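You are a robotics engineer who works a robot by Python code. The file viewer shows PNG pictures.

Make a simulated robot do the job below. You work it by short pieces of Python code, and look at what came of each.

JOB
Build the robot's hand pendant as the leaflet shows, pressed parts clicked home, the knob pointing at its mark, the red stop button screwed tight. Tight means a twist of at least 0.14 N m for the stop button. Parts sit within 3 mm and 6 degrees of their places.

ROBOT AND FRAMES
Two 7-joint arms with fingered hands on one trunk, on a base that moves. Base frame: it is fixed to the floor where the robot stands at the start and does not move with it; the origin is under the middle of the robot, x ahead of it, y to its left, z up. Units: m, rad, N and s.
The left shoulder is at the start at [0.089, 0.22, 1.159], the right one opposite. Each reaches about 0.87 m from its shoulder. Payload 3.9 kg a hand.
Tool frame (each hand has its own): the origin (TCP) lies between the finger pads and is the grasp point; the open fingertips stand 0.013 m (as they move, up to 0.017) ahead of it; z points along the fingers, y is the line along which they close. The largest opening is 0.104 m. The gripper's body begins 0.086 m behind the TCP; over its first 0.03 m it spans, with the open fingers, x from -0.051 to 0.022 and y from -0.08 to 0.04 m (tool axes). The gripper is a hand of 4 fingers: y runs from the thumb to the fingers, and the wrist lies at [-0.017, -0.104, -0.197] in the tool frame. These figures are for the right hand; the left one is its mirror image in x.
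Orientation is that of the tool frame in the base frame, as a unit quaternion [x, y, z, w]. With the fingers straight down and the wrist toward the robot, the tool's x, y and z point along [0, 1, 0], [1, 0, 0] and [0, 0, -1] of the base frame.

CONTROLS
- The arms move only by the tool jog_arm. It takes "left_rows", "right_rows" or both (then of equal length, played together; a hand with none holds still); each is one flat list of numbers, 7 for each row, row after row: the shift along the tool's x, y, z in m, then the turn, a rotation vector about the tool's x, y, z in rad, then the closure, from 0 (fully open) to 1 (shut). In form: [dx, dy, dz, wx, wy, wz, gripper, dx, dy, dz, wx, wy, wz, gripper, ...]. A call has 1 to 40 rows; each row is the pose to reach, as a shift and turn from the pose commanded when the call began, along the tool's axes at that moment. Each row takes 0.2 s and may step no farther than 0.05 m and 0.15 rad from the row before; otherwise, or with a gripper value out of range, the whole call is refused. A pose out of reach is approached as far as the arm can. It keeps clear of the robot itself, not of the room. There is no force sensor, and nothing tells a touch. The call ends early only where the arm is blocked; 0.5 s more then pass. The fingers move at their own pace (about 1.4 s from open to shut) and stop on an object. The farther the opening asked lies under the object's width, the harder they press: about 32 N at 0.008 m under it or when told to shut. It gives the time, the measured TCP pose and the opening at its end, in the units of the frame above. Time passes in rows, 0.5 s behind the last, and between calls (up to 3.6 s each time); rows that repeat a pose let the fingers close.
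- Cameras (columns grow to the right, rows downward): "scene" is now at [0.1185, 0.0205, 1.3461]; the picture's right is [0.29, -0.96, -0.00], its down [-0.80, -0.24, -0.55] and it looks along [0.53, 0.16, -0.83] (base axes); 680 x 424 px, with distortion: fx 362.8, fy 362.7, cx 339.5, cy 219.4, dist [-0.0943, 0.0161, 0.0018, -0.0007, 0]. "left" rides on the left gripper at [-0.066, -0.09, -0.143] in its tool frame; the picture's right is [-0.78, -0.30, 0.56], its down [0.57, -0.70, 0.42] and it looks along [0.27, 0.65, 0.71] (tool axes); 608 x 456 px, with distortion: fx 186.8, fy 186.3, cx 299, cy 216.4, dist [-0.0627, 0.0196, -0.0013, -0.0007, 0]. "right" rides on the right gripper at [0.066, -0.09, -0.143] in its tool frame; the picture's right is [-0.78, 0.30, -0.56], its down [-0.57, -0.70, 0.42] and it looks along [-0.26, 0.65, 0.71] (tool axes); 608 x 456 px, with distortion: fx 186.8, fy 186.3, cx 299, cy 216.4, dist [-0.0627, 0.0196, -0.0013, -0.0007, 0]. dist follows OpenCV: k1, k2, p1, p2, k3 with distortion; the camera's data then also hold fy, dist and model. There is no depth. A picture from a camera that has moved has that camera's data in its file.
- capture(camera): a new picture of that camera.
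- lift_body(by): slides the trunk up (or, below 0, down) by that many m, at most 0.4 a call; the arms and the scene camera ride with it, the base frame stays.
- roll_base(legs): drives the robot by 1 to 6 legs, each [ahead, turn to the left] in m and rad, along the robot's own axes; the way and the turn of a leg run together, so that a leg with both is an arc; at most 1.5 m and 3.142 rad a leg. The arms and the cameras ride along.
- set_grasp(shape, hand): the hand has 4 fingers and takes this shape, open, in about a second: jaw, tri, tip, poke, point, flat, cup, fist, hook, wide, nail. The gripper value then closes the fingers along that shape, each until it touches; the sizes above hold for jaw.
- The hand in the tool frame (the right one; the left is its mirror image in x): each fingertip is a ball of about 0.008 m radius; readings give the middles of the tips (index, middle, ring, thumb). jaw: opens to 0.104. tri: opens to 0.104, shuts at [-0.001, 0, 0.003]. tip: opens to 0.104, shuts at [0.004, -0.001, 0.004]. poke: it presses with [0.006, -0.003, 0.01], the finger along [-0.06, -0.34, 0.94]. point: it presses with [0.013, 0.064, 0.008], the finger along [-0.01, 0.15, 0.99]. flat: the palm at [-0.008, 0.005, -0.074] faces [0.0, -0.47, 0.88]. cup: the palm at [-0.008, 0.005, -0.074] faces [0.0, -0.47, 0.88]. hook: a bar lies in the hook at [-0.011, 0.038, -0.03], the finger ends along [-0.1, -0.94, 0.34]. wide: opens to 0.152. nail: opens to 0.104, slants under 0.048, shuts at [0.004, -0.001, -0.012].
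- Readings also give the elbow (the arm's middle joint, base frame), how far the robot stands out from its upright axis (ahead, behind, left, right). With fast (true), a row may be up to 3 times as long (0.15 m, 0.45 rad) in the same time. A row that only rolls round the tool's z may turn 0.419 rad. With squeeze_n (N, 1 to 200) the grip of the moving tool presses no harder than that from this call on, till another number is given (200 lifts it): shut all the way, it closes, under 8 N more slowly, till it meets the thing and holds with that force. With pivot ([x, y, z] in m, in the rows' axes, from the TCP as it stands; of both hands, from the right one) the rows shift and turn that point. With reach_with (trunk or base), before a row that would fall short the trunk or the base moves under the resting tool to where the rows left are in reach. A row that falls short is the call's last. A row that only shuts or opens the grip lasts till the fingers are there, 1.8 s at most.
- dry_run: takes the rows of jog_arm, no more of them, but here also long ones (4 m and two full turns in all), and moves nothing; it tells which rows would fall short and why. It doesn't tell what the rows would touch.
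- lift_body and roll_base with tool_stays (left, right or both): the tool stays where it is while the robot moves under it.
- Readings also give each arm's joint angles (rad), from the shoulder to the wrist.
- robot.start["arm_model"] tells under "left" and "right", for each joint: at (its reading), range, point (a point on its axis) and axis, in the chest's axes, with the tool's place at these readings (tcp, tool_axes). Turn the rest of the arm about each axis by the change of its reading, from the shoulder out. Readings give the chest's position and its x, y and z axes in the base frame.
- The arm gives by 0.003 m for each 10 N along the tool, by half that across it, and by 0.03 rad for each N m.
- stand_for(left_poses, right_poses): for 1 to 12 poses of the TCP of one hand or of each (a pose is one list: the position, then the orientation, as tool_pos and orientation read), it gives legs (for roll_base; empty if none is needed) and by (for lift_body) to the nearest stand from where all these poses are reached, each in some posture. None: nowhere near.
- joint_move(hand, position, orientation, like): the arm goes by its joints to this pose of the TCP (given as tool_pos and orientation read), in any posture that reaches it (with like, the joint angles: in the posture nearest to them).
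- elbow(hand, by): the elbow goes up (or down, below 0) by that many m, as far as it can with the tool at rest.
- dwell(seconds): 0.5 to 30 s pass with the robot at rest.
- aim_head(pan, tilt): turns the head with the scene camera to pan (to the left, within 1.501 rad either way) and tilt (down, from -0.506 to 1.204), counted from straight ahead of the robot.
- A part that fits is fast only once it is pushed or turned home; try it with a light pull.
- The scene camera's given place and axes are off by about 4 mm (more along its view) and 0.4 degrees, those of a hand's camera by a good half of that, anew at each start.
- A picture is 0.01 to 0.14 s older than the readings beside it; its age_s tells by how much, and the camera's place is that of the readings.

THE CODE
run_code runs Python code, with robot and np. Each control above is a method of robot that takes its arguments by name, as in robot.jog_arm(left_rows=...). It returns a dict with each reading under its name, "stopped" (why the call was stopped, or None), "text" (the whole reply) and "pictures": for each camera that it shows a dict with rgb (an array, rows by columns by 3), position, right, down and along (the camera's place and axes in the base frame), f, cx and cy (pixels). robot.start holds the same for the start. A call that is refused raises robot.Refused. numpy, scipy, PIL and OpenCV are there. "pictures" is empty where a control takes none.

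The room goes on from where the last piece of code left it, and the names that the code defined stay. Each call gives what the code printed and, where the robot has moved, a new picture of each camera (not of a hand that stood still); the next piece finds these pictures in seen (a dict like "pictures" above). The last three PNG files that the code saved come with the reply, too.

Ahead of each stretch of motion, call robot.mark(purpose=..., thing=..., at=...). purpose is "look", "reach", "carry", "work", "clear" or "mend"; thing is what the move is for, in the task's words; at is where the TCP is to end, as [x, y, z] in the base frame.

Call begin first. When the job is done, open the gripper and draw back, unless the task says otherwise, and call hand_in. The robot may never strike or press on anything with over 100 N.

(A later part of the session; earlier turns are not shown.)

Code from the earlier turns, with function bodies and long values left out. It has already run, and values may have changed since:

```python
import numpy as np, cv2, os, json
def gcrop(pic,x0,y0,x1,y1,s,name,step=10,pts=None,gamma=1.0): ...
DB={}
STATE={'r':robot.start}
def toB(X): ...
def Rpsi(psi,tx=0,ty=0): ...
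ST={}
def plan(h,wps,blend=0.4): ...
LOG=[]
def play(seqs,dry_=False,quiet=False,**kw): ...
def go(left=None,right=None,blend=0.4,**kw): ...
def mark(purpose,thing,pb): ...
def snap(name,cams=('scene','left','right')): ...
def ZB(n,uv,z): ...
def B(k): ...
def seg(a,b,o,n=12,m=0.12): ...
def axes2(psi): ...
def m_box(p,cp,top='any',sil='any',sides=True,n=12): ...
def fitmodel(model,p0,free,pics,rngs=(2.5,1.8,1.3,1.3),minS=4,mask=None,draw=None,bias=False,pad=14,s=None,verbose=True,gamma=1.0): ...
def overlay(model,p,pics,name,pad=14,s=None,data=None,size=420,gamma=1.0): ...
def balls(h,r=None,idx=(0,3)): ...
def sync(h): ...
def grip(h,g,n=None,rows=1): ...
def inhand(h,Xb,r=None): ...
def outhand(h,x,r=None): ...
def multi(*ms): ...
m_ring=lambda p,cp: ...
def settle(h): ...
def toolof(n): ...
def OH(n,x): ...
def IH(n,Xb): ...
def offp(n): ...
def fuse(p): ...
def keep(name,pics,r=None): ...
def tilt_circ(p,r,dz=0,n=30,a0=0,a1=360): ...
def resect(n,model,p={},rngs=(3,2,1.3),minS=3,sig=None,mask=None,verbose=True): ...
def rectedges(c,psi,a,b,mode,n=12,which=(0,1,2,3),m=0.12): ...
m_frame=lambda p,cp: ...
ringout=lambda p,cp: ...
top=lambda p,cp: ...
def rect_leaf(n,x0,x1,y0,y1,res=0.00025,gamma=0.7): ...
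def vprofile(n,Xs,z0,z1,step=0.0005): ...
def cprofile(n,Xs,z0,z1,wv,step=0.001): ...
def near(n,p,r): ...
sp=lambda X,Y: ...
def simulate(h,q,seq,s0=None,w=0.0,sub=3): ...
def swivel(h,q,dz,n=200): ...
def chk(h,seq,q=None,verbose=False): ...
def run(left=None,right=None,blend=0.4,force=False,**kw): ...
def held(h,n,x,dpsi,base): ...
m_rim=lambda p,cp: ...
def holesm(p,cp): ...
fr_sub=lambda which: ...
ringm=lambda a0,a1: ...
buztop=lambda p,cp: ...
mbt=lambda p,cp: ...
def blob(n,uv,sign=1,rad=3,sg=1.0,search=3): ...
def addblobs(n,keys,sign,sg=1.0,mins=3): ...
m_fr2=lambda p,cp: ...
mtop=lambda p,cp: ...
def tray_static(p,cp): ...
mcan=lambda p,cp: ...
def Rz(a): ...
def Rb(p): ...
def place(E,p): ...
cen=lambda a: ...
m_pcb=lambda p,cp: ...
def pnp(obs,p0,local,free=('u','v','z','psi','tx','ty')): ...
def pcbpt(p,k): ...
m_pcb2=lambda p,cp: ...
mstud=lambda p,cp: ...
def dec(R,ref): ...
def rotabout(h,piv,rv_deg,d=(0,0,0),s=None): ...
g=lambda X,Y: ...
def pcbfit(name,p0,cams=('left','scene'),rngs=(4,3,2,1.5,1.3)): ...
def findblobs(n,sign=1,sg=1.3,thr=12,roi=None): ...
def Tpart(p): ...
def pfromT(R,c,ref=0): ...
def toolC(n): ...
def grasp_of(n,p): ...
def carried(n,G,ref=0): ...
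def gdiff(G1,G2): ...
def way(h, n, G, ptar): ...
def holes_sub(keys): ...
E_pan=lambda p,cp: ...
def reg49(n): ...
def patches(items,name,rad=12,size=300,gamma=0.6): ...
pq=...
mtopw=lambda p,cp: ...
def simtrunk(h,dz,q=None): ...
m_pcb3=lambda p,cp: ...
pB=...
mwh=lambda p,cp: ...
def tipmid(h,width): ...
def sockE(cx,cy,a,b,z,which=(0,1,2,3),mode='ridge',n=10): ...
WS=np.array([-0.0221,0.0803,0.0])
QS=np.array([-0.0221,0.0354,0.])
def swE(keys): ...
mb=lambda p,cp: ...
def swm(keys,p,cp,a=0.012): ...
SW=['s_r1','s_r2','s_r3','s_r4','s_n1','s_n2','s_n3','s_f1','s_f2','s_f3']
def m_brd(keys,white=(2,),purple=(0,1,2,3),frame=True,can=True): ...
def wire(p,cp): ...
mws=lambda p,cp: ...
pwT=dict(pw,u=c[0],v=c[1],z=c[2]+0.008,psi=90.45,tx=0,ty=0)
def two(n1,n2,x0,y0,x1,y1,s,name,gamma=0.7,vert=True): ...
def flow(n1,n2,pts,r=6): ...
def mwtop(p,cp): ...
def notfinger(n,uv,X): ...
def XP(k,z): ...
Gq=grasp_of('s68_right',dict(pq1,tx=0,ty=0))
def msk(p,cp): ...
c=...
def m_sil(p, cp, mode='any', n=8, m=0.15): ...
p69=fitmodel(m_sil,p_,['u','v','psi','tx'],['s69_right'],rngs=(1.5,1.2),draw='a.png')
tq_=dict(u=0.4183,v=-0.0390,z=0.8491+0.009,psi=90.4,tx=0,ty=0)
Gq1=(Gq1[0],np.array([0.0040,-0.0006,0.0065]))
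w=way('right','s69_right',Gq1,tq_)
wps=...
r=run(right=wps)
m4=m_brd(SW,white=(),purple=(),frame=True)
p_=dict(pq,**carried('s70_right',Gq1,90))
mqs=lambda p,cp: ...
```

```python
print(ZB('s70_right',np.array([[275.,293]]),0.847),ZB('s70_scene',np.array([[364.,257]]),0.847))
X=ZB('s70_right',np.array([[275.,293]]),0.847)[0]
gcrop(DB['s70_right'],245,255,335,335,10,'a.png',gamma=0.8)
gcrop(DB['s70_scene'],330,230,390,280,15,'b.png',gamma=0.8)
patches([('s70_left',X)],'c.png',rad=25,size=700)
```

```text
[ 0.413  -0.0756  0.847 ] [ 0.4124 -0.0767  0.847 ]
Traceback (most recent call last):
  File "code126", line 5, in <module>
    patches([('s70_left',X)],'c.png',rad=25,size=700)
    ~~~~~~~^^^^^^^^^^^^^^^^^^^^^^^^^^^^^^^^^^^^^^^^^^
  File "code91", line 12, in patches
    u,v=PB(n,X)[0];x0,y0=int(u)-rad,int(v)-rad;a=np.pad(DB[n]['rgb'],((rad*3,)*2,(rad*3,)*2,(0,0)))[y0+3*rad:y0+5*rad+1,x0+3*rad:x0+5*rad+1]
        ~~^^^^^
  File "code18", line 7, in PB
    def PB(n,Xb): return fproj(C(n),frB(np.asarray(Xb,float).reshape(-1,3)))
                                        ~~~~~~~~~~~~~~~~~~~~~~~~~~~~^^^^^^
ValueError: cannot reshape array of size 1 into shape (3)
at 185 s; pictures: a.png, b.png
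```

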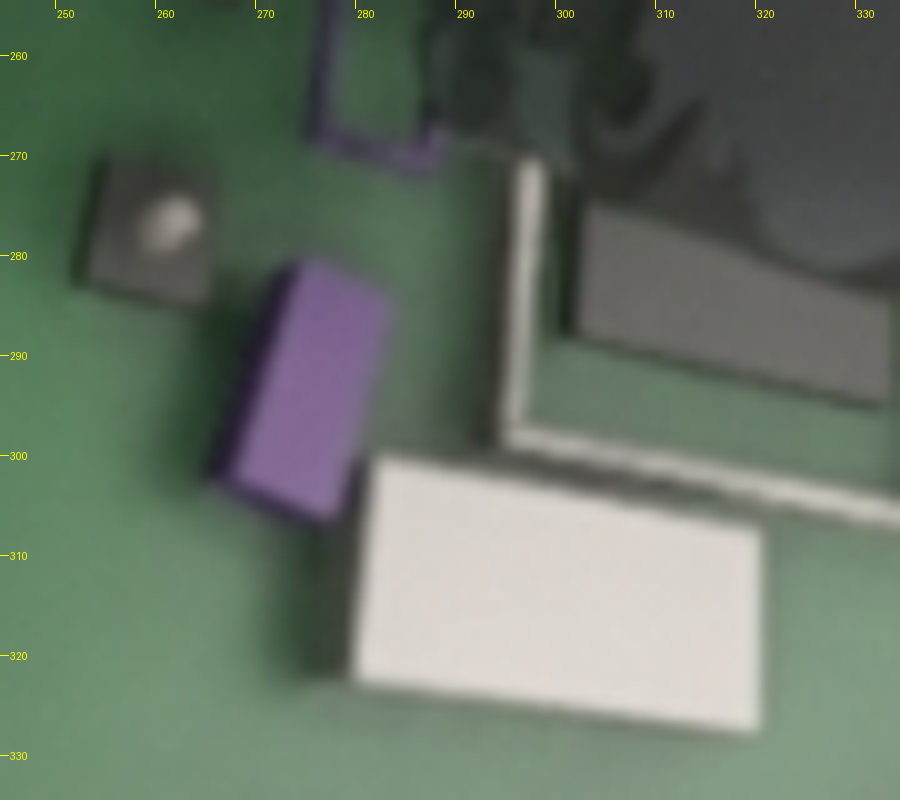

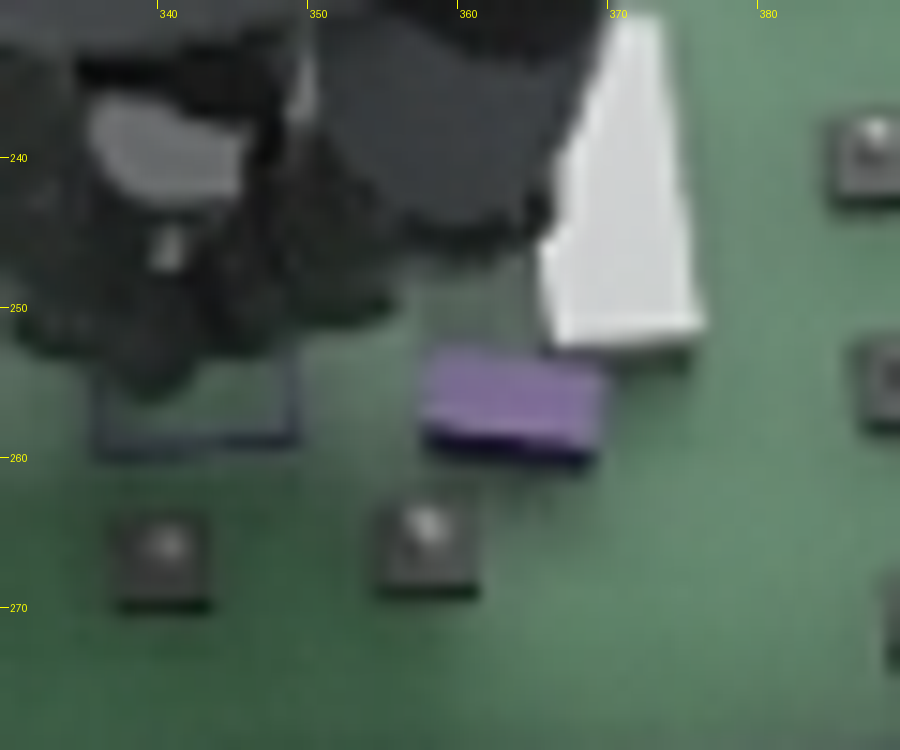

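```python
p0=dict(pq,u=0.4118,v=-0.0760,z=0.8491,psi=79)
pq3=fitmodel(lambda p,cp:m_box(p,cp,top='any'),p0,['u','v','psi'],['s70_right'],rngs=(2.5,1.8,1.3))
pq4=fitmodel(lambda p,cp:m_box(p,cp,top='any'),pq3,['u','v','psi','a','b','z'],['s70_right','s70_scene'],rngs=(1.5,1.3))
overlay(wire,pq3,['s70_right','s70_scene'],'a.png',size=650,pad=10,gamma=0.8)
e=axes2(pq3['psi'])[0];c=np.array([pq3['u'],pq3['v'],0])
print('balls closed',c+e*0.0168,c-e*0.0168,'can corners',pcbpt(pB,'g_nl'),pcbpt(pB,'g_nr'),'r1',pcbpt(pB,'s_r1'))
for h,s,r_ in LOG[-14:]:
    if h=='right':print(np.round(s,4),r_['right_finger_gap'],np.round(np.array(r_['right_fingertips'])[[0,3]]*1e3,1).tolist())
```

```text
{'u': 413.2, 'v': -75.7, 'z': 849.1, 'psi': 79.18, 'a': 19.9, 'b': 9.7, 'h': 8.0} med 0.08 n [41]
{'u': 412.7, 'v': -75.9, 'z': 850.4, 'psi': 79.61, 'a': 19.5, 'b': 10.0, 'h': 8.0} med 0.09 n [43, 27]
balls closed [ 0.4164 -0.0592  0.    ] [ 0.4101 -0.0922  0.    ] can corners [ 0.4191 -0.0814  0.8495] [ 0.4194 -0.0987  0.8493] r1 [ 0.3974 -0.0651  0.848 ]
[ 0.4234  0.0072  0.8411 79.9148 -1.2759  0.0502  1.    ] 0.0268 [[8.3, 17.8, 3.9], [-0.4, -23.4, 1.4]]
[ 0.4234  0.0072  0.8521 79.9148 -1.2759  0.0502  1.    ] 0.0268 [[7.9, 18.7, 3.5], [-1.2, -24.2, 2.6]]
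[ 0.4234  0.0072  0.8561 79.9148 -1.2759  0.0502  1.    ] 0.0269 [[7.9, 18.7, 3.5], [-1.2, -24.2, 2.6]]
[ 0.4234  0.0072  0.8466 79.9148 -1.2759  0.0502  1.    ] 0.027 [[7.9, 18.7, 3.5], [-1.2, -24.2, 2.6]]
[ 0.4234  0.0072  0.8466 79.9148 -1.2759  0.0502  0.6346] 0.0366 [[9.7, 23.9, 3.6], [-1.2, -29.6, 3.4]]
[ 0.3377 -0.313   0.8469 -4.1818 -1.5     0.0502  0.7212] 0.0291 [[9.1, 22.3, 4.5], [0.2, -23.5, 2.4]]
[ 0.3365 -0.313   0.8314 -4.1818 -1.5     0.0502  0.7212] 0.0291 [[9.1, 22.3, 4.5], [0.2, -23.5, 2.4]]
[ 0.3365 -0.313   0.8314 -4.1818 -1.5     0.0502  1.    ] 0.0178 [[8.6, 15.4, 3.8], [-1.7, -16.0, 2.2]]
[ 0.3365 -0.313   0.8714 -4.1818 -1.5     0.0502  1.    ] 0.0171 [[8.6, 15.4, 3.8], [-0.6, -16.6, 3.4]]
[ 0.4231 -0.0401  0.8591 75.0146 -1.611  -0.1216  1.    ] 0.0 [[7.1, 4.3, 4.1], [-1.1, -4.7, 2.8]]
at 185 s; pictures: a.png
```

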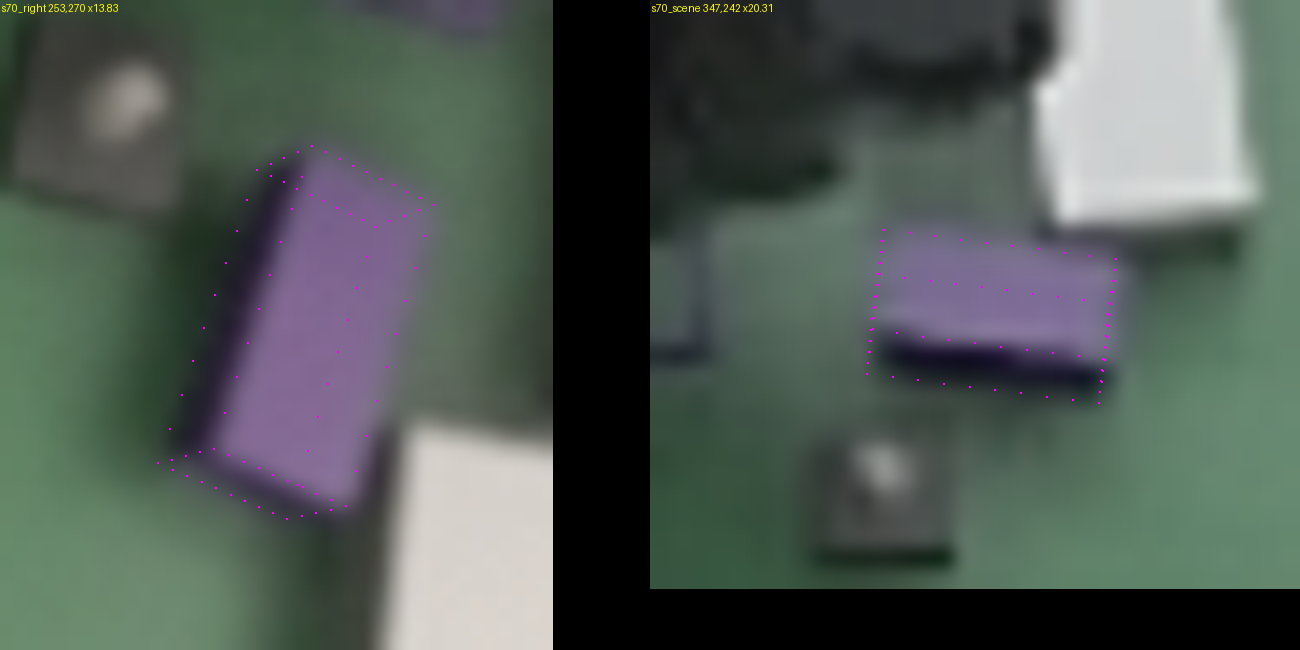

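```python
pq=dict(pq,h=0.0062)
pq3=fitmodel(lambda p,cp:m_box(p,cp,top='any'),dict(pq3,z=0.8475,h=0.0062),['u','v','psi','h'],['s70_right'],rngs=(1.8,1.3))
print(np.array(toB(toolC('s70_right')[0])),ST['right'])
dcam=toB(toolC('s70_right')[0])-ST['right'][:3];print(dcam)
e=axes2(pq3['psi'])[0];c=np.array([pq3['u'],pq3['v'],0])-0.0018*e
ps=pq3['psi']-16
tg=c-toB(Rpsi(ps,-1.5,0)@np.array([0.0041,-0.0004,0]))-dcam;tg[2]=0.8575;print(tg)
mark('mend','purple part',tg)
g=1-0.0245/0.104
r=run(right=[dict(d=[0,-0.004,0.005],v=0.05,g=0.9),dict(p=tg+[0,0,0.006],psi=ps,tx=-1.5,ty=0,g=g,v=0.05),dict(p=tg,v=0.03)],squeeze_n=3.5)
print(np.array(r['right_fingertips'])*1e3)
snap('s71',['scene','right'])
for n in['s71_right','s71_scene']:resect(n,m4,pB,rngs=(4,3,2,1.3))
def ctips(h,n):
    P,R=toolC(n);return toB(P+np.array(STATE['r'][h+'_fingertips'])@R.T)
print(ctips('right','s71_right'),pq3)
overlay(multi((wire,pq3),(mqs,{}),(balls('right'),{})),{},['s71_right','s71_scene'],'a.png',size=750,pad=10,gamma=0.7)
```

```text
{'u': 414.0, 'v': -75.2, 'z': 847.5, 'psi': 79.57, 'a': 19.9, 'b': 9.7, 'h': 6.2} med 0.11 n [36]
[ 0.4229 -0.0392  0.8654] [ 0.4231 -0.0401  0.8591 75.0146 -1.611  -0.1216  1.    ]
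[-0.0002  0.0009  0.0063]
[ 0.4178 -0.0793  0.8575]
right t 187.4 tcp [ 0.4168 -0.0802  0.8609] psi 63.9 off mm [-1.  -0.9  3.4] deg [ 0.54 -0.17  0.33] gap 0.0232 stopped None
[[  8.2  19.6   4.7]
 [-11.7  -3.3 -45.8]
 [-29.7  -7.2 -54. ]
 [ -0.1 -21.7   3.5]]
resect s71_right [ 2.  -2.7  0.1 -0.4 -2.9 -0.3] n 179 med 0.19
resect s71_scene [-0.6 -1.4 -0.8 -0.4 -0.9 -2.6] n 181 med 0.22
[[ 0.4182 -0.0564  0.8594]
 [ 0.4255 -0.0873  0.909 ]
 [ 0.4399 -0.099   0.9171]
 [ 0.4076 -0.0972  0.8592]] {'u': np.float64(0.41402538982556536), 'v': np.float64(-0.07520283326967388), 'z': 0.8475, 'psi': np.float64(79.5664456344175), 'a': np.float64(0.01990664120605486), 'b': np.float64(0.009691920651662236), 'h': np.float64(0.0062)}
at 187 s; pictures: scene, right, a.png
```

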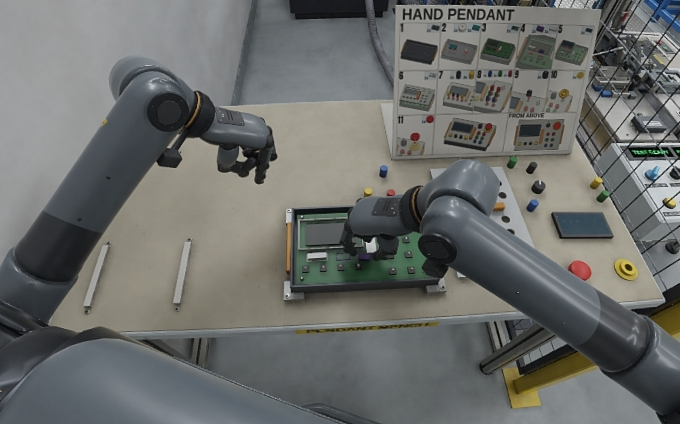

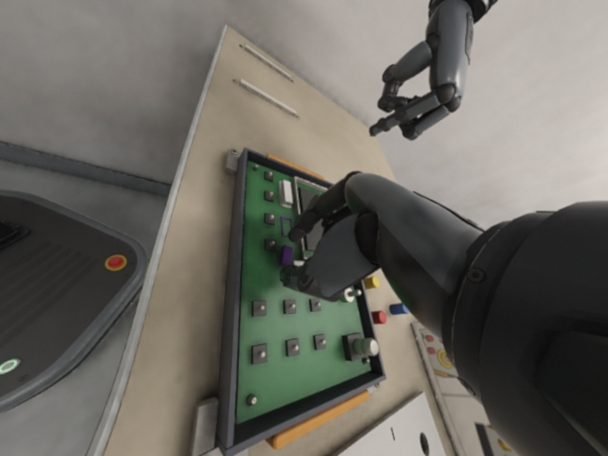

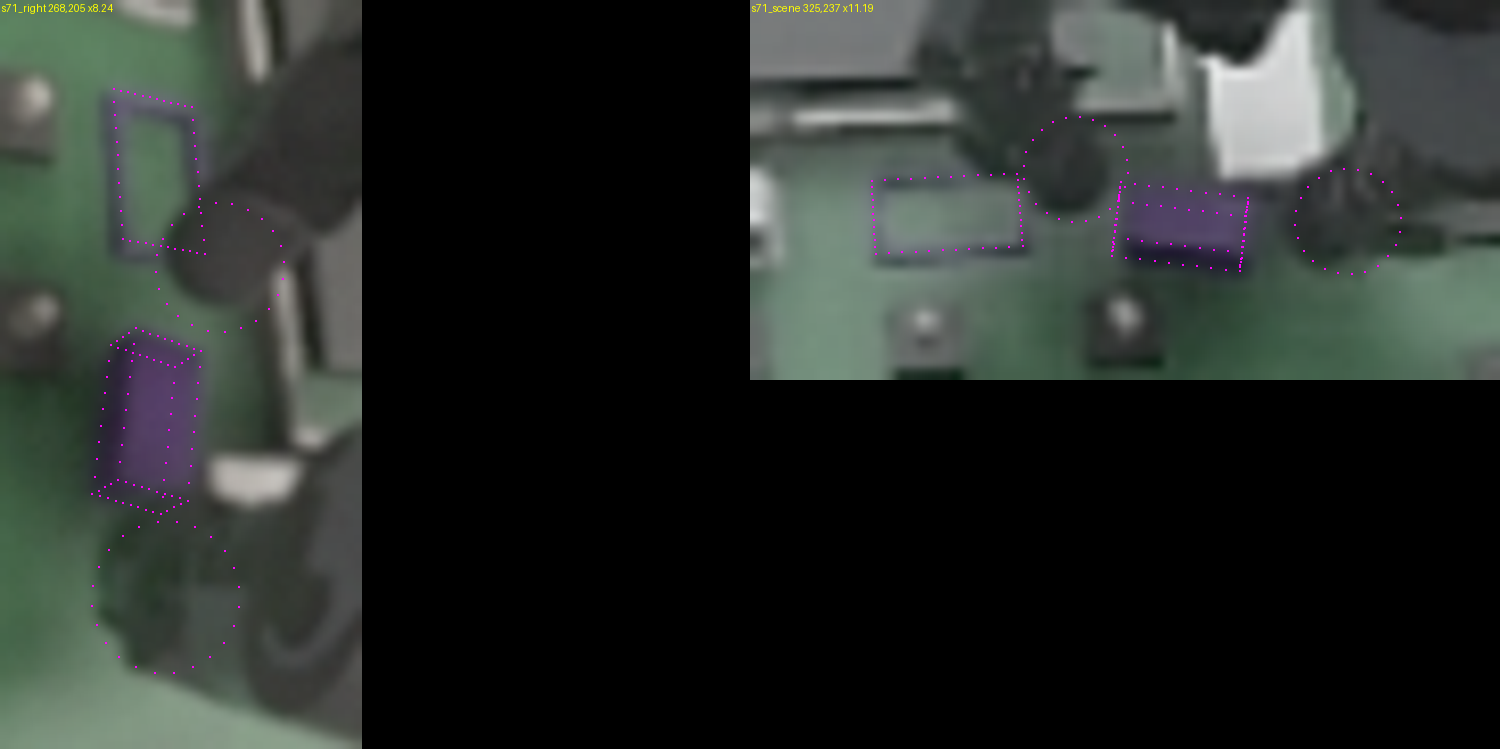

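```python
mark('mend','purple part',ST['right'][:3]+[0.0005,0,-0.0095])
r=run(right=[dict(d=[0.0005,-0.0003,-0.0095],v=0.02)],blend=0.2)
snap('s72',['right']);resect('s72_right',m4,pB,rngs=(4,3,2,1.3));print(ctips('right','s72_right'))
overlay(multi((wire,pq3),(mqs,{}),(balls('right'),{})),{},['s72_right'],'a.png',size=750,pad=10,gamma=0.7)
```

```text
right t 188.3 tcp [ 0.418  -0.0799  0.8541] psi 64.0 off mm [-0.3 -0.3  6.1] deg [ 0.49 -0.28  0.45] gap 0.0239 stopped None
resect s72_right [ 0.8 -2.5 -0.4 -0.9 -0.8  0.9] n 182 med 0.22
[[ 0.4188 -0.0566  0.8516]
 [ 0.4258 -0.0875  0.9013]
 [ 0.4401 -0.0992  0.9094]
 [ 0.4081 -0.0974  0.8514]]
at 188 s; pictures: scene, right, a.png
```

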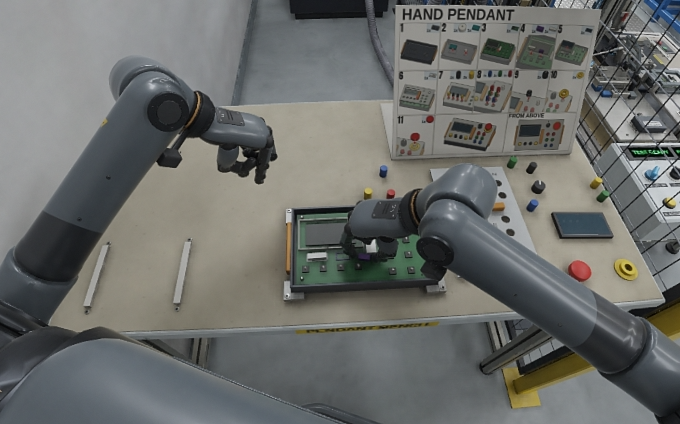

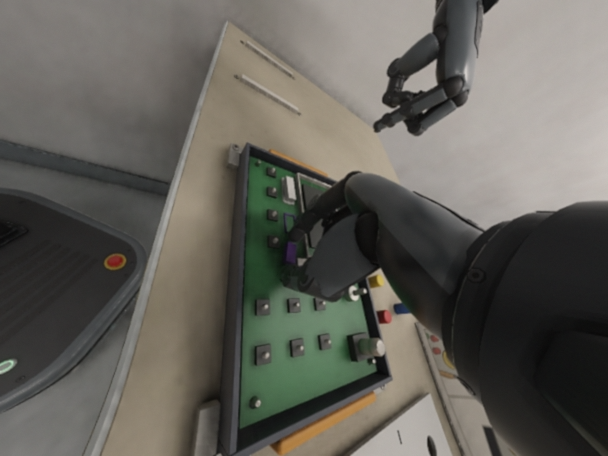

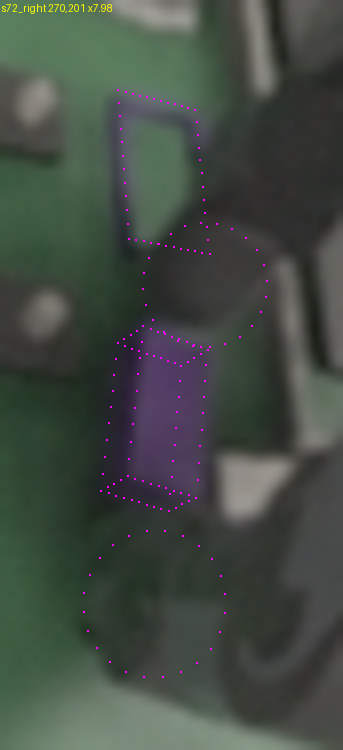

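```python
r=go(right=[dict(d=[0,0,0.0010],t=0.2)],blend=0.01) if False else None
s=ST['right'].copy();s[2]+=0.0010;s[6]=1
r=play({'right':np.array([s]*7)},squeeze_n=3.5);print(np.array(r['right_fingertips'])*1e3)
snap('s73',['right','scene']);resect('s73_right',m4,pB,rngs=(4,3,2,1.3));print(ctips('right','s73_right'))
pq5=fitmodel(lambda p,cp:m_sil(p,cp)+[e for e in m_box(p,cp,top='any')[:0]],dict(pq3,_ax=(0,)),['u','psi'],['s73_right'],rngs=(1.8,1.3))
overlay(multi((wire,pq5),(mqs,{}),(balls('right'),{})),{},['s73_right','s73_scene'],'a.png',size=750,pad=10,gamma=0.6)
```

```text
right t 189.8 tcp [ 0.4182 -0.0801  0.8543] psi 64.0 off mm [-0.1 -0.5  5.3] deg [ 0.49 -0.28  0.45] gap 0.0154 stopped None
[[  8.4  12.7   4.9]
 [-11.6  -4.3 -51.8]
 [-30.   -7.7 -60.9]
 [  0.3 -18.5   3.2]]
resect s73_right [ 1.2 -2.6 -0.3 -0.9 -2.5  1. ] n 182 med 0.21
[[ 0.4158 -0.0629  0.8514]
 [ 0.4256 -0.0886  0.9075]
 [ 0.4405 -0.1     0.9164]
 [ 0.4094 -0.0945  0.852 ]]
{'u': 415.1, 'v': -75.2, 'z': 847.5, 'psi': 85.67, 'a': 19.9, 'b': 9.7, 'h': 6.2} med 0.06 n [7]
at 190 s; pictures: scene, right, a.png
```

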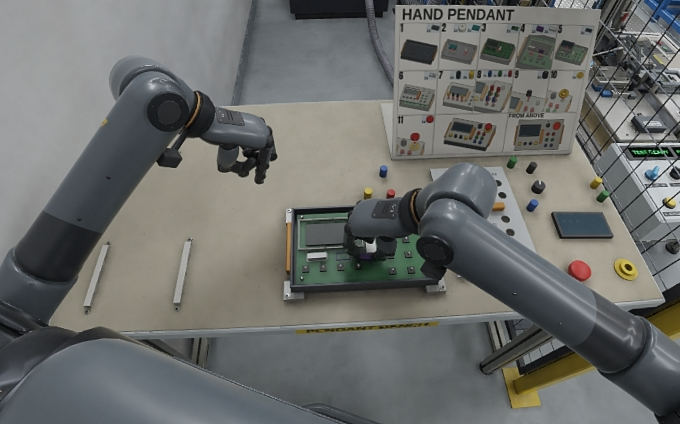

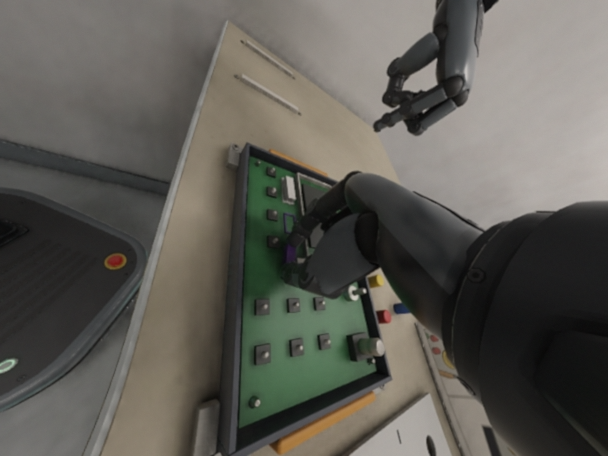

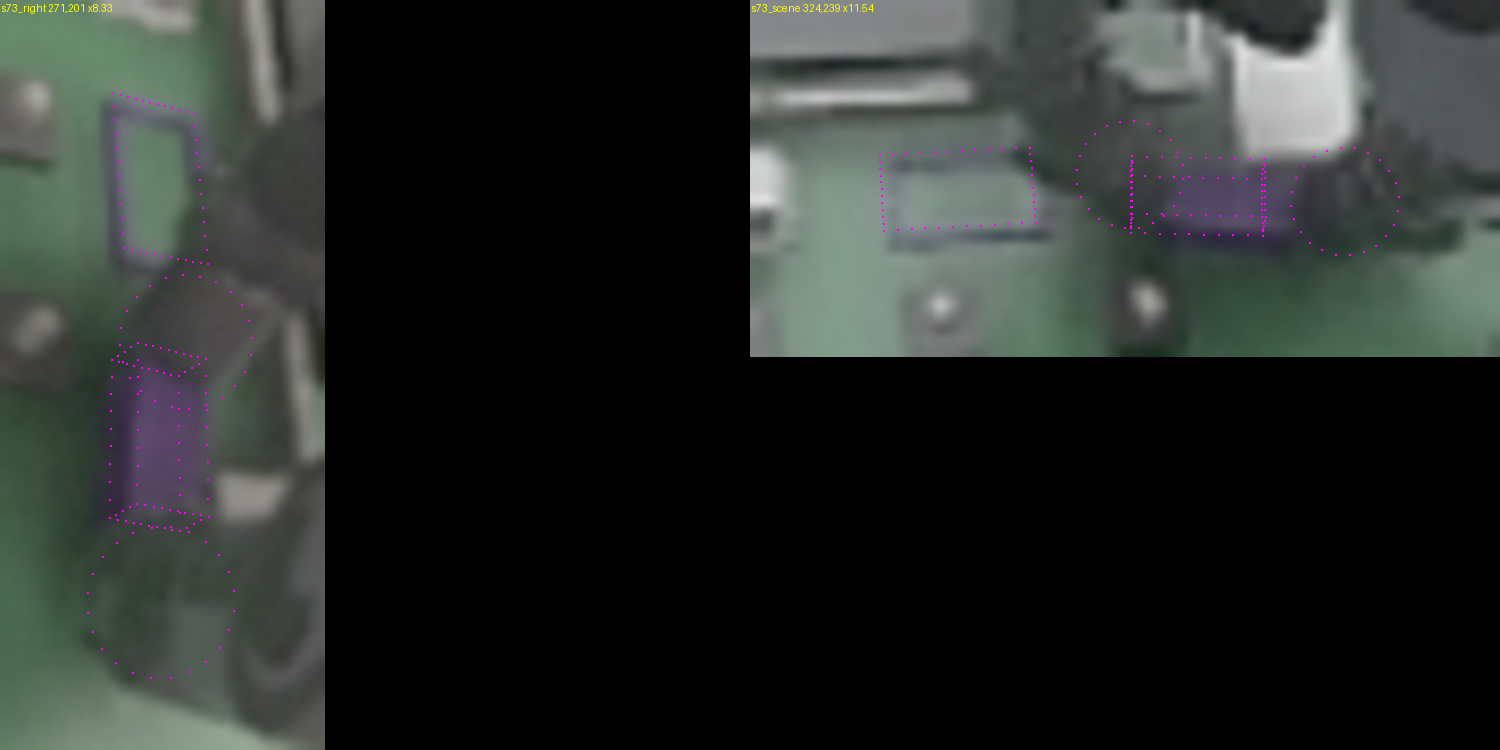

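```python
def m_pur(p,cp):
    R=Rb(p);c=np.array([p['u'],p['v'],p['z']]);E=[]
    for s in(1,-1):E.append(seg(c+R@[-p['a']/2,s*p['b']/2,0],c+R@[p['a']/2,s*p['b']/2,0],R[:,1]*s,10,0.15)+((-0.5,0.2,-0.7),))
    return E
pq5=fitmodel(m_pur,dict(pq3,u=0.4132,v=-0.0778,psi=81),['u','psi'],['s73_right'],rngs=(1.8,1.3),minS=2)
pq5b=fitmodel(m_pur,dict(pq3),['u','psi'],['s71_right'],rngs=(1.8,1.3),minS=2)
pq5c=fitmodel(m_pur,dict(pq3),['u','psi'],['s70_right'],rngs=(1.8,1.3),minS=2)
overlay(wire,pq5,['s73_right'],'a.png',size=800,pad=8,gamma=0.5)
```

```text
{'u': 414.1, 'v': -77.8, 'z': 847.5, 'psi': 81.81, 'a': 19.9, 'b': 9.7, 'h': 6.2} med 0.10 n [15]
{'u': 414.1, 'v': -75.2, 'z': 847.5, 'psi': 82.1, 'a': 19.9, 'b': 9.7, 'h': 6.2} med 0.12 n [15]
{'u': 414.0, 'v': -75.2, 'z': 847.5, 'psi': 80.13, 'a': 19.9, 'b': 9.7, 'h': 6.2} med 0.21 n [20]
at 190 s; pictures: a.png
```

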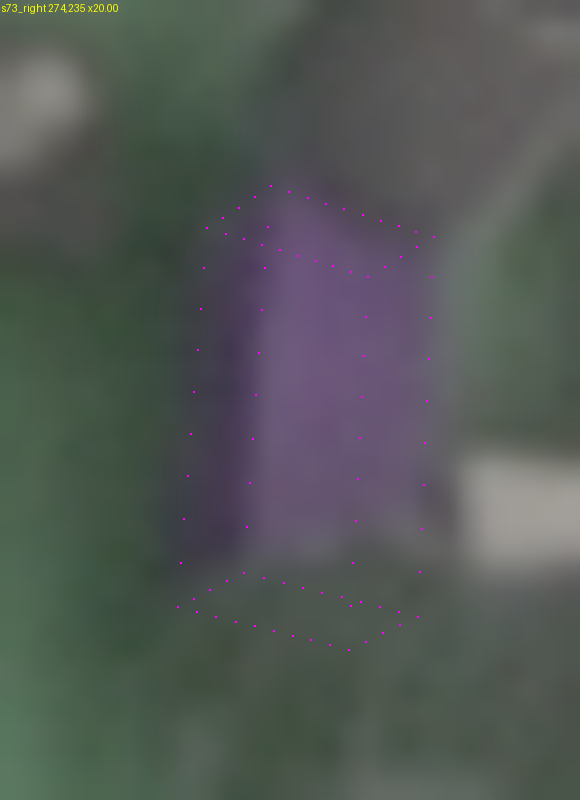

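```python
pq5=dict(pq5,psi=81.5,tx=0,ty=0)
Gq=grasp_of('s73_right',pq5)
w=way('right','s73_right',Gq,dict(u=0.4183,v=-0.0394,z=0.8475+0.0045+0.0018,psi=90.4,tx=0,ty=0));print(w,ST['right'])
mark('carry','purple part',w['p'])
r=run(right=[dict(d=[0,0,0.008],v=0.04),dict(p=w['p']+[0,0,0.0015],psi=w['psi'],v=0.07),dict(p=w['p'],v=0.03)],blend=0.2)
print(np.array(r['right_fingertips'])*1e3)
snap('s74',['right','scene'])
for n in['s74_right','s74_scene']:resect(n,m4,pB,rngs=(4,3,2,1.3))
p_=dict(pq,**carried('s74_right',Gq,90));print(p_)
overlay(multi((wire,p_),(mqs,{})),{},['s74_right'],'a.png',size=800,pad=10,gamma=0.6)
overlay(multi((wire,p_),(mqs,{})),{},['s74_scene'],'b.png',size=900,pad=10,gamma=0.6)
```

```text
{'p': array([ 0.4225, -0.0407,  0.8553]), 'psi': np.float64(72.46644563441754), 'tx': np.float64(-1.4999999999999958), 'ty': np.float64(0.0)} [ 0.4183 -0.0796  0.849  63.5664 -1.5     0.      1.    ]
right t 191.3 tcp [ 0.4218 -0.04    0.8586] psi 72.5 off mm [-0.7  0.7  3.3] deg [ 0.34 -0.05  0.03] gap 0.0154 stopped None
[[  8.4  12.7   4.9]
 [-11.6  -4.3 -51.8]
 [-30.   -7.7 -60.9]
 [ -0.1 -18.    3.2]]
resect s74_right [ 1.4 -2.5 -1.  -0.6 -2.   0. ] n 201 med 0.26
resect s74_scene [-0.2 -0.7 -0.4  0.4 -1.1 -2. ] n 166 med 0.21
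{'u': np.float64(0.4178486957732456), 'v': np.float64(-0.03896592536570071), 'z': np.float64(0.852837171155139), 'psi': np.float64(90.02463855754598), 'a': np.float64(0.01990664120605486), 'b': np.float64(0.009691920651662236), 'h': 0.0062, 'tx': np.float64(-0.11895233652939091), 'ty': np.float64(0.08352762533283237)}
at 191 s; pictures: scene, right, a.png, b.png
```

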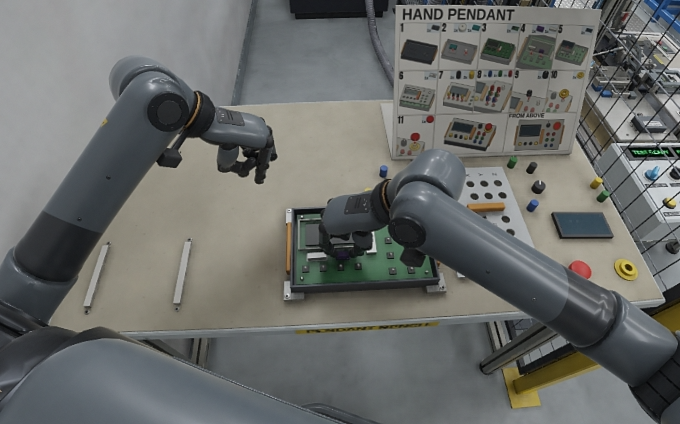

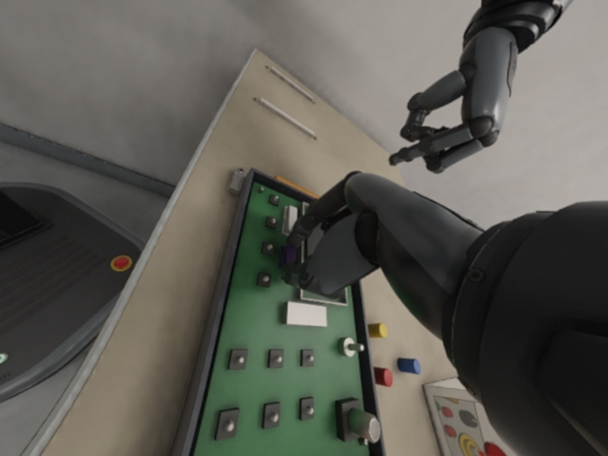

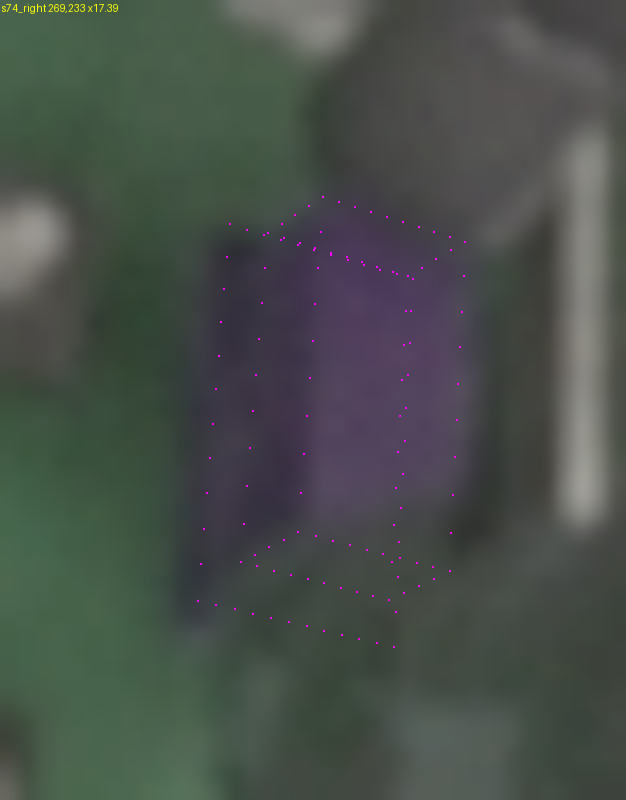

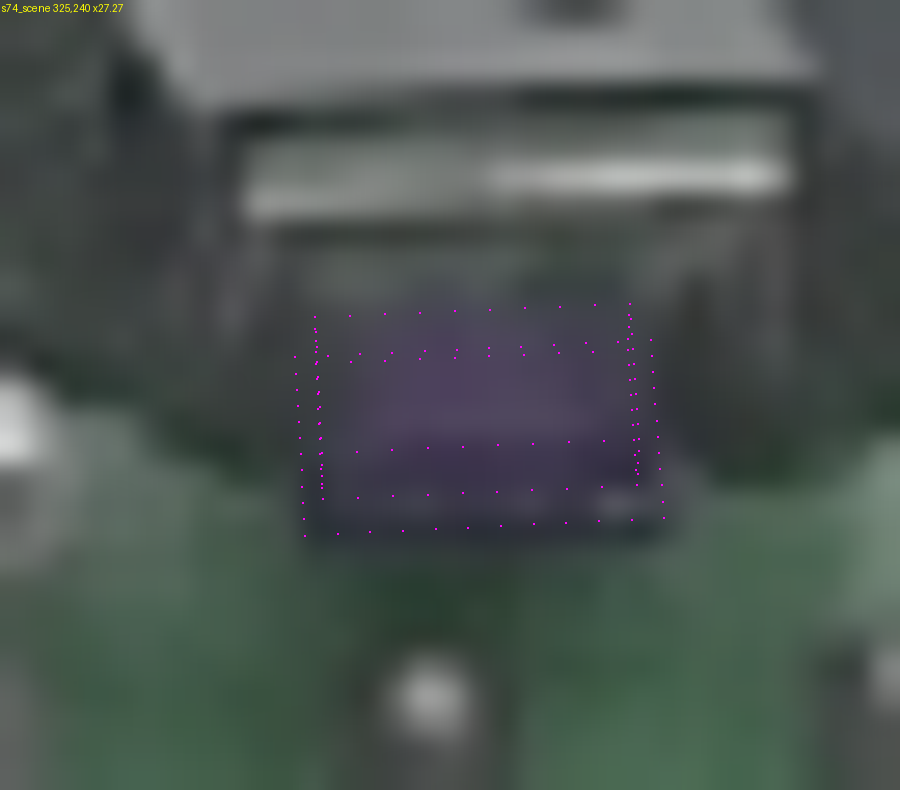

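```python
r=run(right=[dict(d=[0,-0.0003,-0.0062],v=0.015)],blend=0.2)
print(np.array(r['right_fingertips'])*1e3)
snap('s75',['right','scene'])
for n in['s75_right','s75_scene']:resect(n,m4,pB,rngs=(4,3,2,1.3))
p_=dict(pq,**carried('s75_right',Gq,90));print(p_)
pqT=dict(pq,u=0.4183,v=-0.0393,z=0.8475,psi=90.4,tx=0,ty=0)
overlay(multi((wire,pqT),(mqs,{})),{},['s75_right'],'a.png',size=800,pad=10,gamma=0.6)
overlay(multi((wire,pqT),(mqs,{})),{},['s75_scene'],'b.png',size=900,pad=10,gamma=0.6)
```

```text
right t 192.5 tcp [ 0.4233 -0.0411  0.8538] psi 72.5 off mm [ 0.8 -0.1  4.7] deg [ 0.51 -0.24  0.03] gap 0.0155 stopped None
[[  8.4  12.7   4.9]
 [-11.6  -4.3 -51.8]
 [-30.   -7.7 -60.9]
 [ -0.1 -18.    3.2]]
resect s75_right [ 0.8 -3.1 -1.  -2.1 -0.6  0.2] n 200 med 0.28
resect s75_scene [-0.2 -0.8 -0.1  0.2 -1.  -1.8] n 164 med 0.21
{'u': np.float64(0.41832653973806083), 'v': np.float64(-0.040078825358456735), 'z': np.float64(0.8489921233586971), 'psi': np.float64(89.9138428361922), 'a': np.float64(0.01990664120605486), 'b': np.float64(0.009691920651662236), 'h': 0.0062, 'tx': np.float64(-0.07258581424452898), 'ty': np.float64(-0.11261614236555528)}
at 192 s; pictures: scene, right, a.png, b.png
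```

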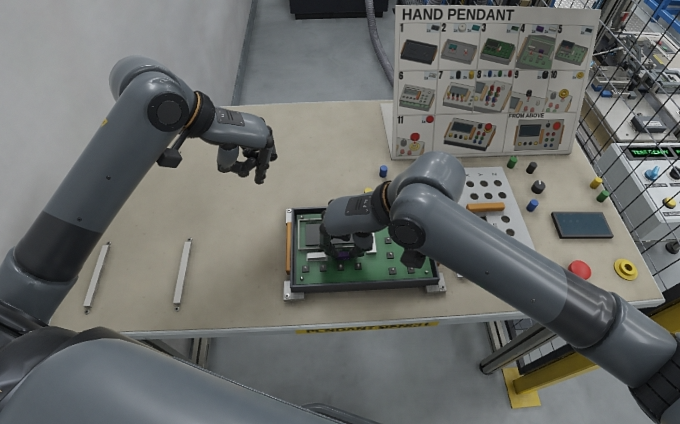

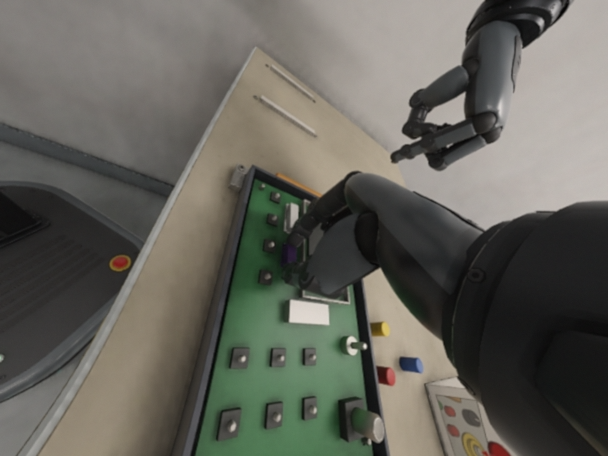

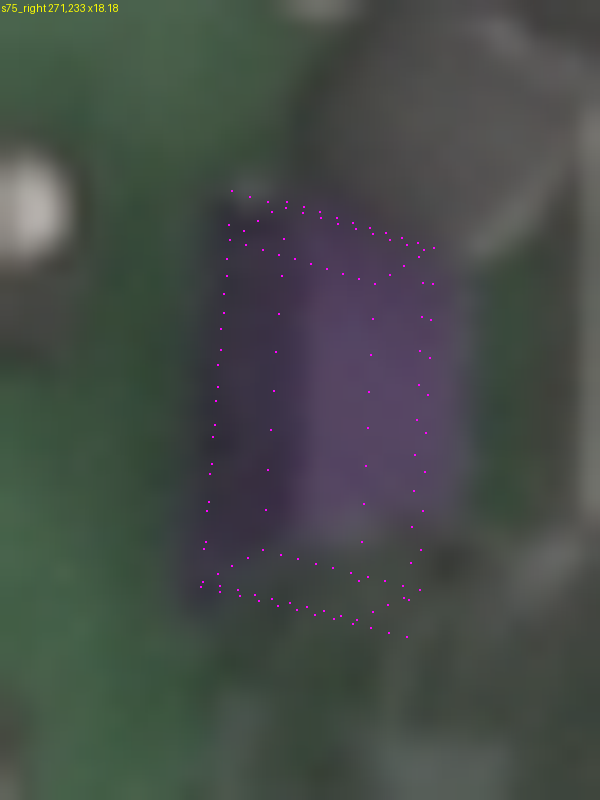

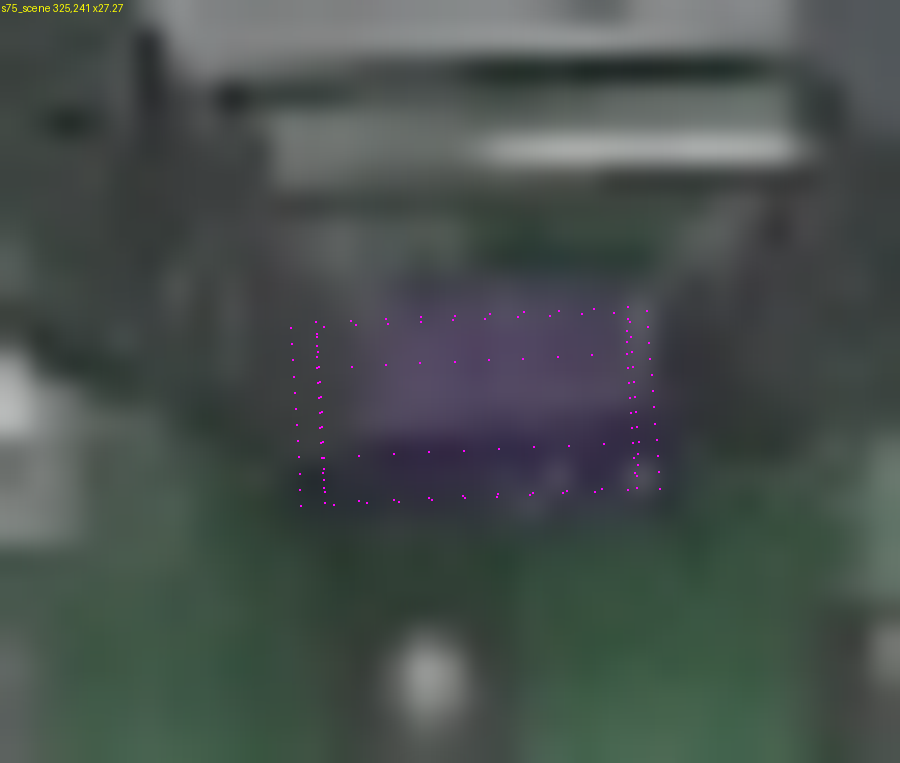

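```python
r=run(right=[dict(d=[-0.0011,0.0011,0],t=0.4)],blend=0.2)
print(np.array(r['right_fingertips'])*1e3)
snap('s76',['right','scene'])
for n in['s76_right','s76_scene']:resect(n,m4,pB,rngs=(4,3,2,1.3))
p_=dict(pq,**carried('s76_right',Gq,90));print(p_)
overlay(multi((wire,pqT),(mqs,{})),{},['s75_right','s76_right'],'a.png',size=800,pad=10,gamma=0.6)
overlay(multi((wire,pqT),(mqs,{})),{},['s76_scene'],'b.png',size=900,pad=10,gamma=0.6)
```

```text
right t 193.2 tcp [ 0.4215 -0.0408  0.8548] psi 72.4 off mm [ 0.1 -0.9  5.7] deg [ 0.45 -0.09 -0.08] gap 0.0155 stopped None
[[  8.4  12.7   4.9]
 [-11.6  -4.3 -51.8]
 [-30.   -7.7 -60.9]
 [ -0.1 -18.    3.2]]
resect s76_right [ 1.9 -2.  -0.6 -0.2 -4.1  0.1] n 200 med 0.27
resect s76_scene [-0.2 -0.8 -0.3  0.2 -0.9 -1.9] n 160 med 0.21
{'u': np.float64(0.4178147233514468), 'v': np.float64(-0.03917073060392074), 'z': np.float64(0.8486649918560342), 'psi': np.float64(89.97184817311336), 'a': np.float64(0.01990664120605486), 'b': np.float64(0.009691920651662236), 'h': 0.0062, 'tx': np.float64(-0.05069334715120023), 'ty': np.float64(0.14661705609601092)}
at 193 s; pictures: scene, a.png, b.png
```

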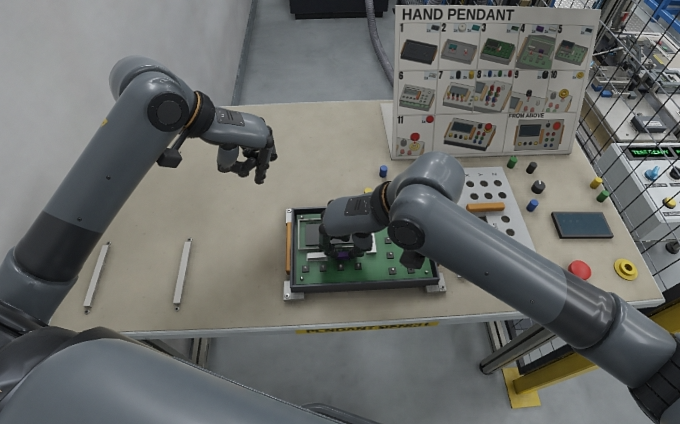

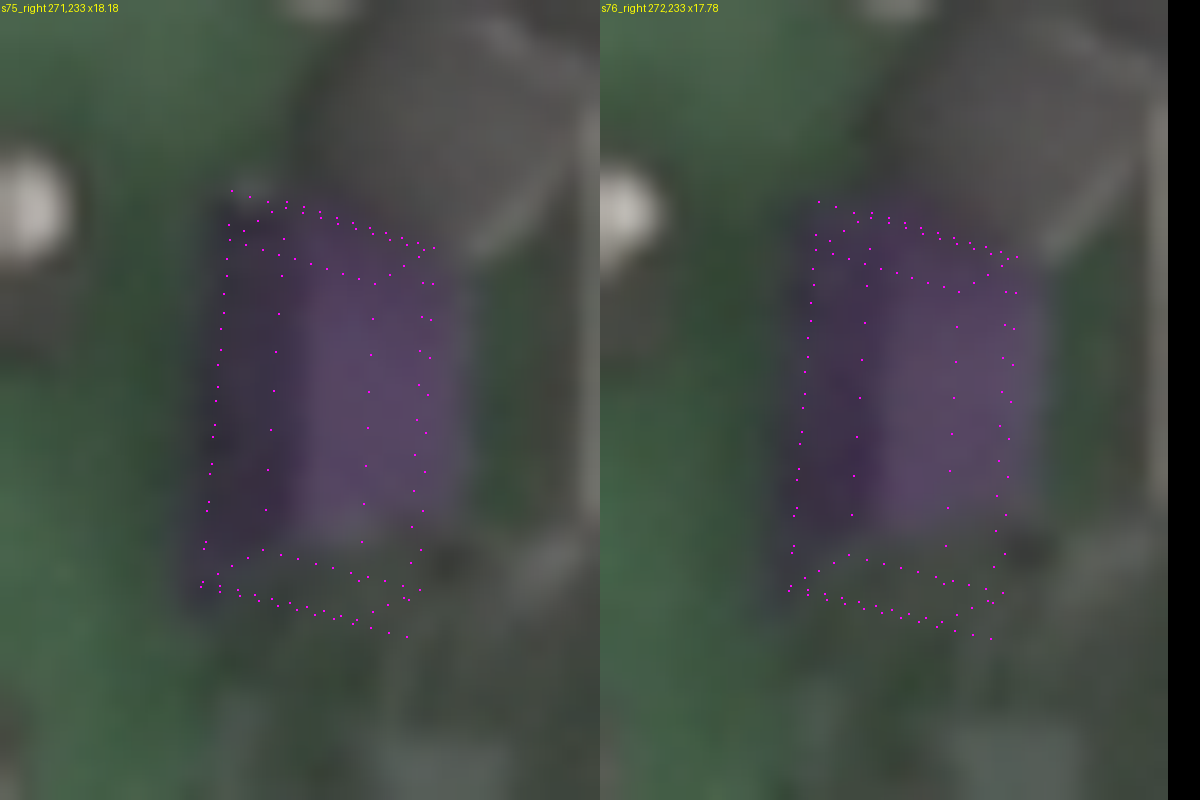

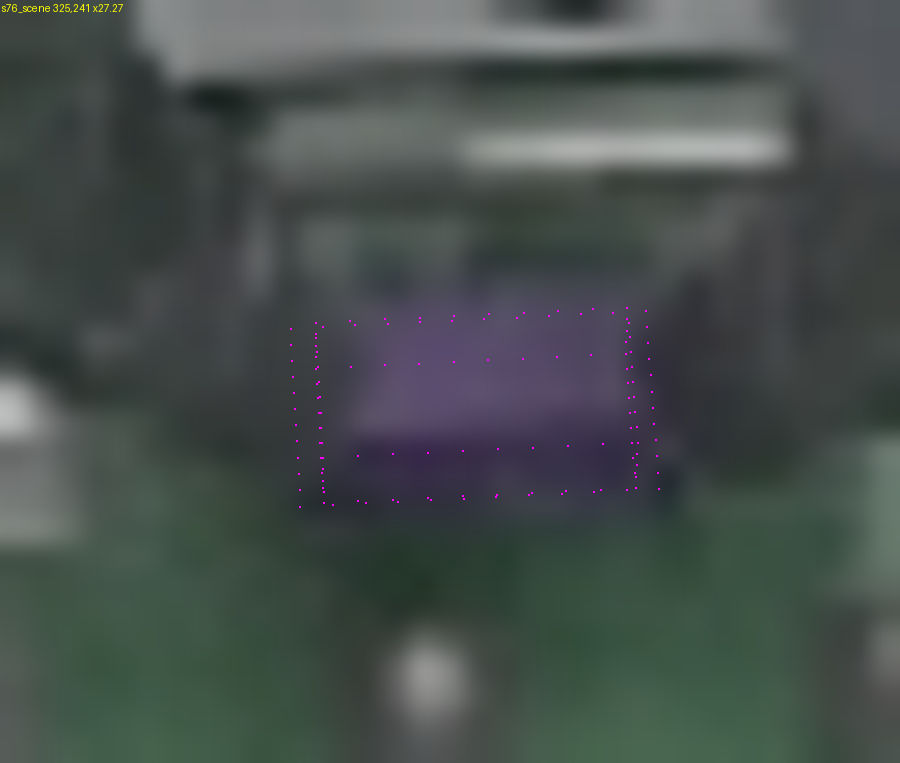

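```python
mark('clear','purple part',ST['right'][:3]+[0,0,0.03])
r=grip('right',1-0.0225/0.104)
r=run(right=[dict(d=[0,0,0.03],v=0.08)])
snap('s77')
for n in['s77_right','s77_scene','s77_left']:resect(n,m4,pB,rngs=(4,3,2,1.3))
overlay(multi((wire,pqT),(mqs,{})),{},['s77_right','s77_left'],'a.png',size=750,pad=10,gamma=0.7)
overlay(multi((wire,pqT),(mqs,{}),(wire,pwT)),{},['s77_scene'],'b.png',size=1200,pad=10,gamma=0.7)
gcrop(DB['s77_right'],255,225,315,300,12,'c.png',gamma=0.6)
```

```text
right t 194.3 tcp [ 0.4213 -0.0407  0.8534] psi 72.4 off mm [-0.1 -0.8  4.3] deg [ 0.38  0.06 -0.08] gap 0.022 stopped None
[[  8.3  16.6   4.4]
 [-11.6  -4.3 -51.8]
 [-30.   -7.7 -60.9]
 [ -1.  -21.    2.3]]
right t 195.5 tcp [ 0.4216 -0.0389  0.8825] psi 72.4 off mm [0.2 1.  3.4] deg [ 0.45 -0.09 -0.08] gap 0.0214 stopped None
resect s77_right [ 1.3 -2.3 -1.2 -0.5 -1.6  0.5] n 203 med 0.22
resect s77_scene [-0.2 -0.7 -0.3  0.4 -1.  -1.8] n 177 med 0.22
resect s77_left [ 0.   2.9  0.1  7.5  2.1 -8. ] n 174 med 0.15
at 196 s; pictures: scene, right, a.png, b.png, c.png
```

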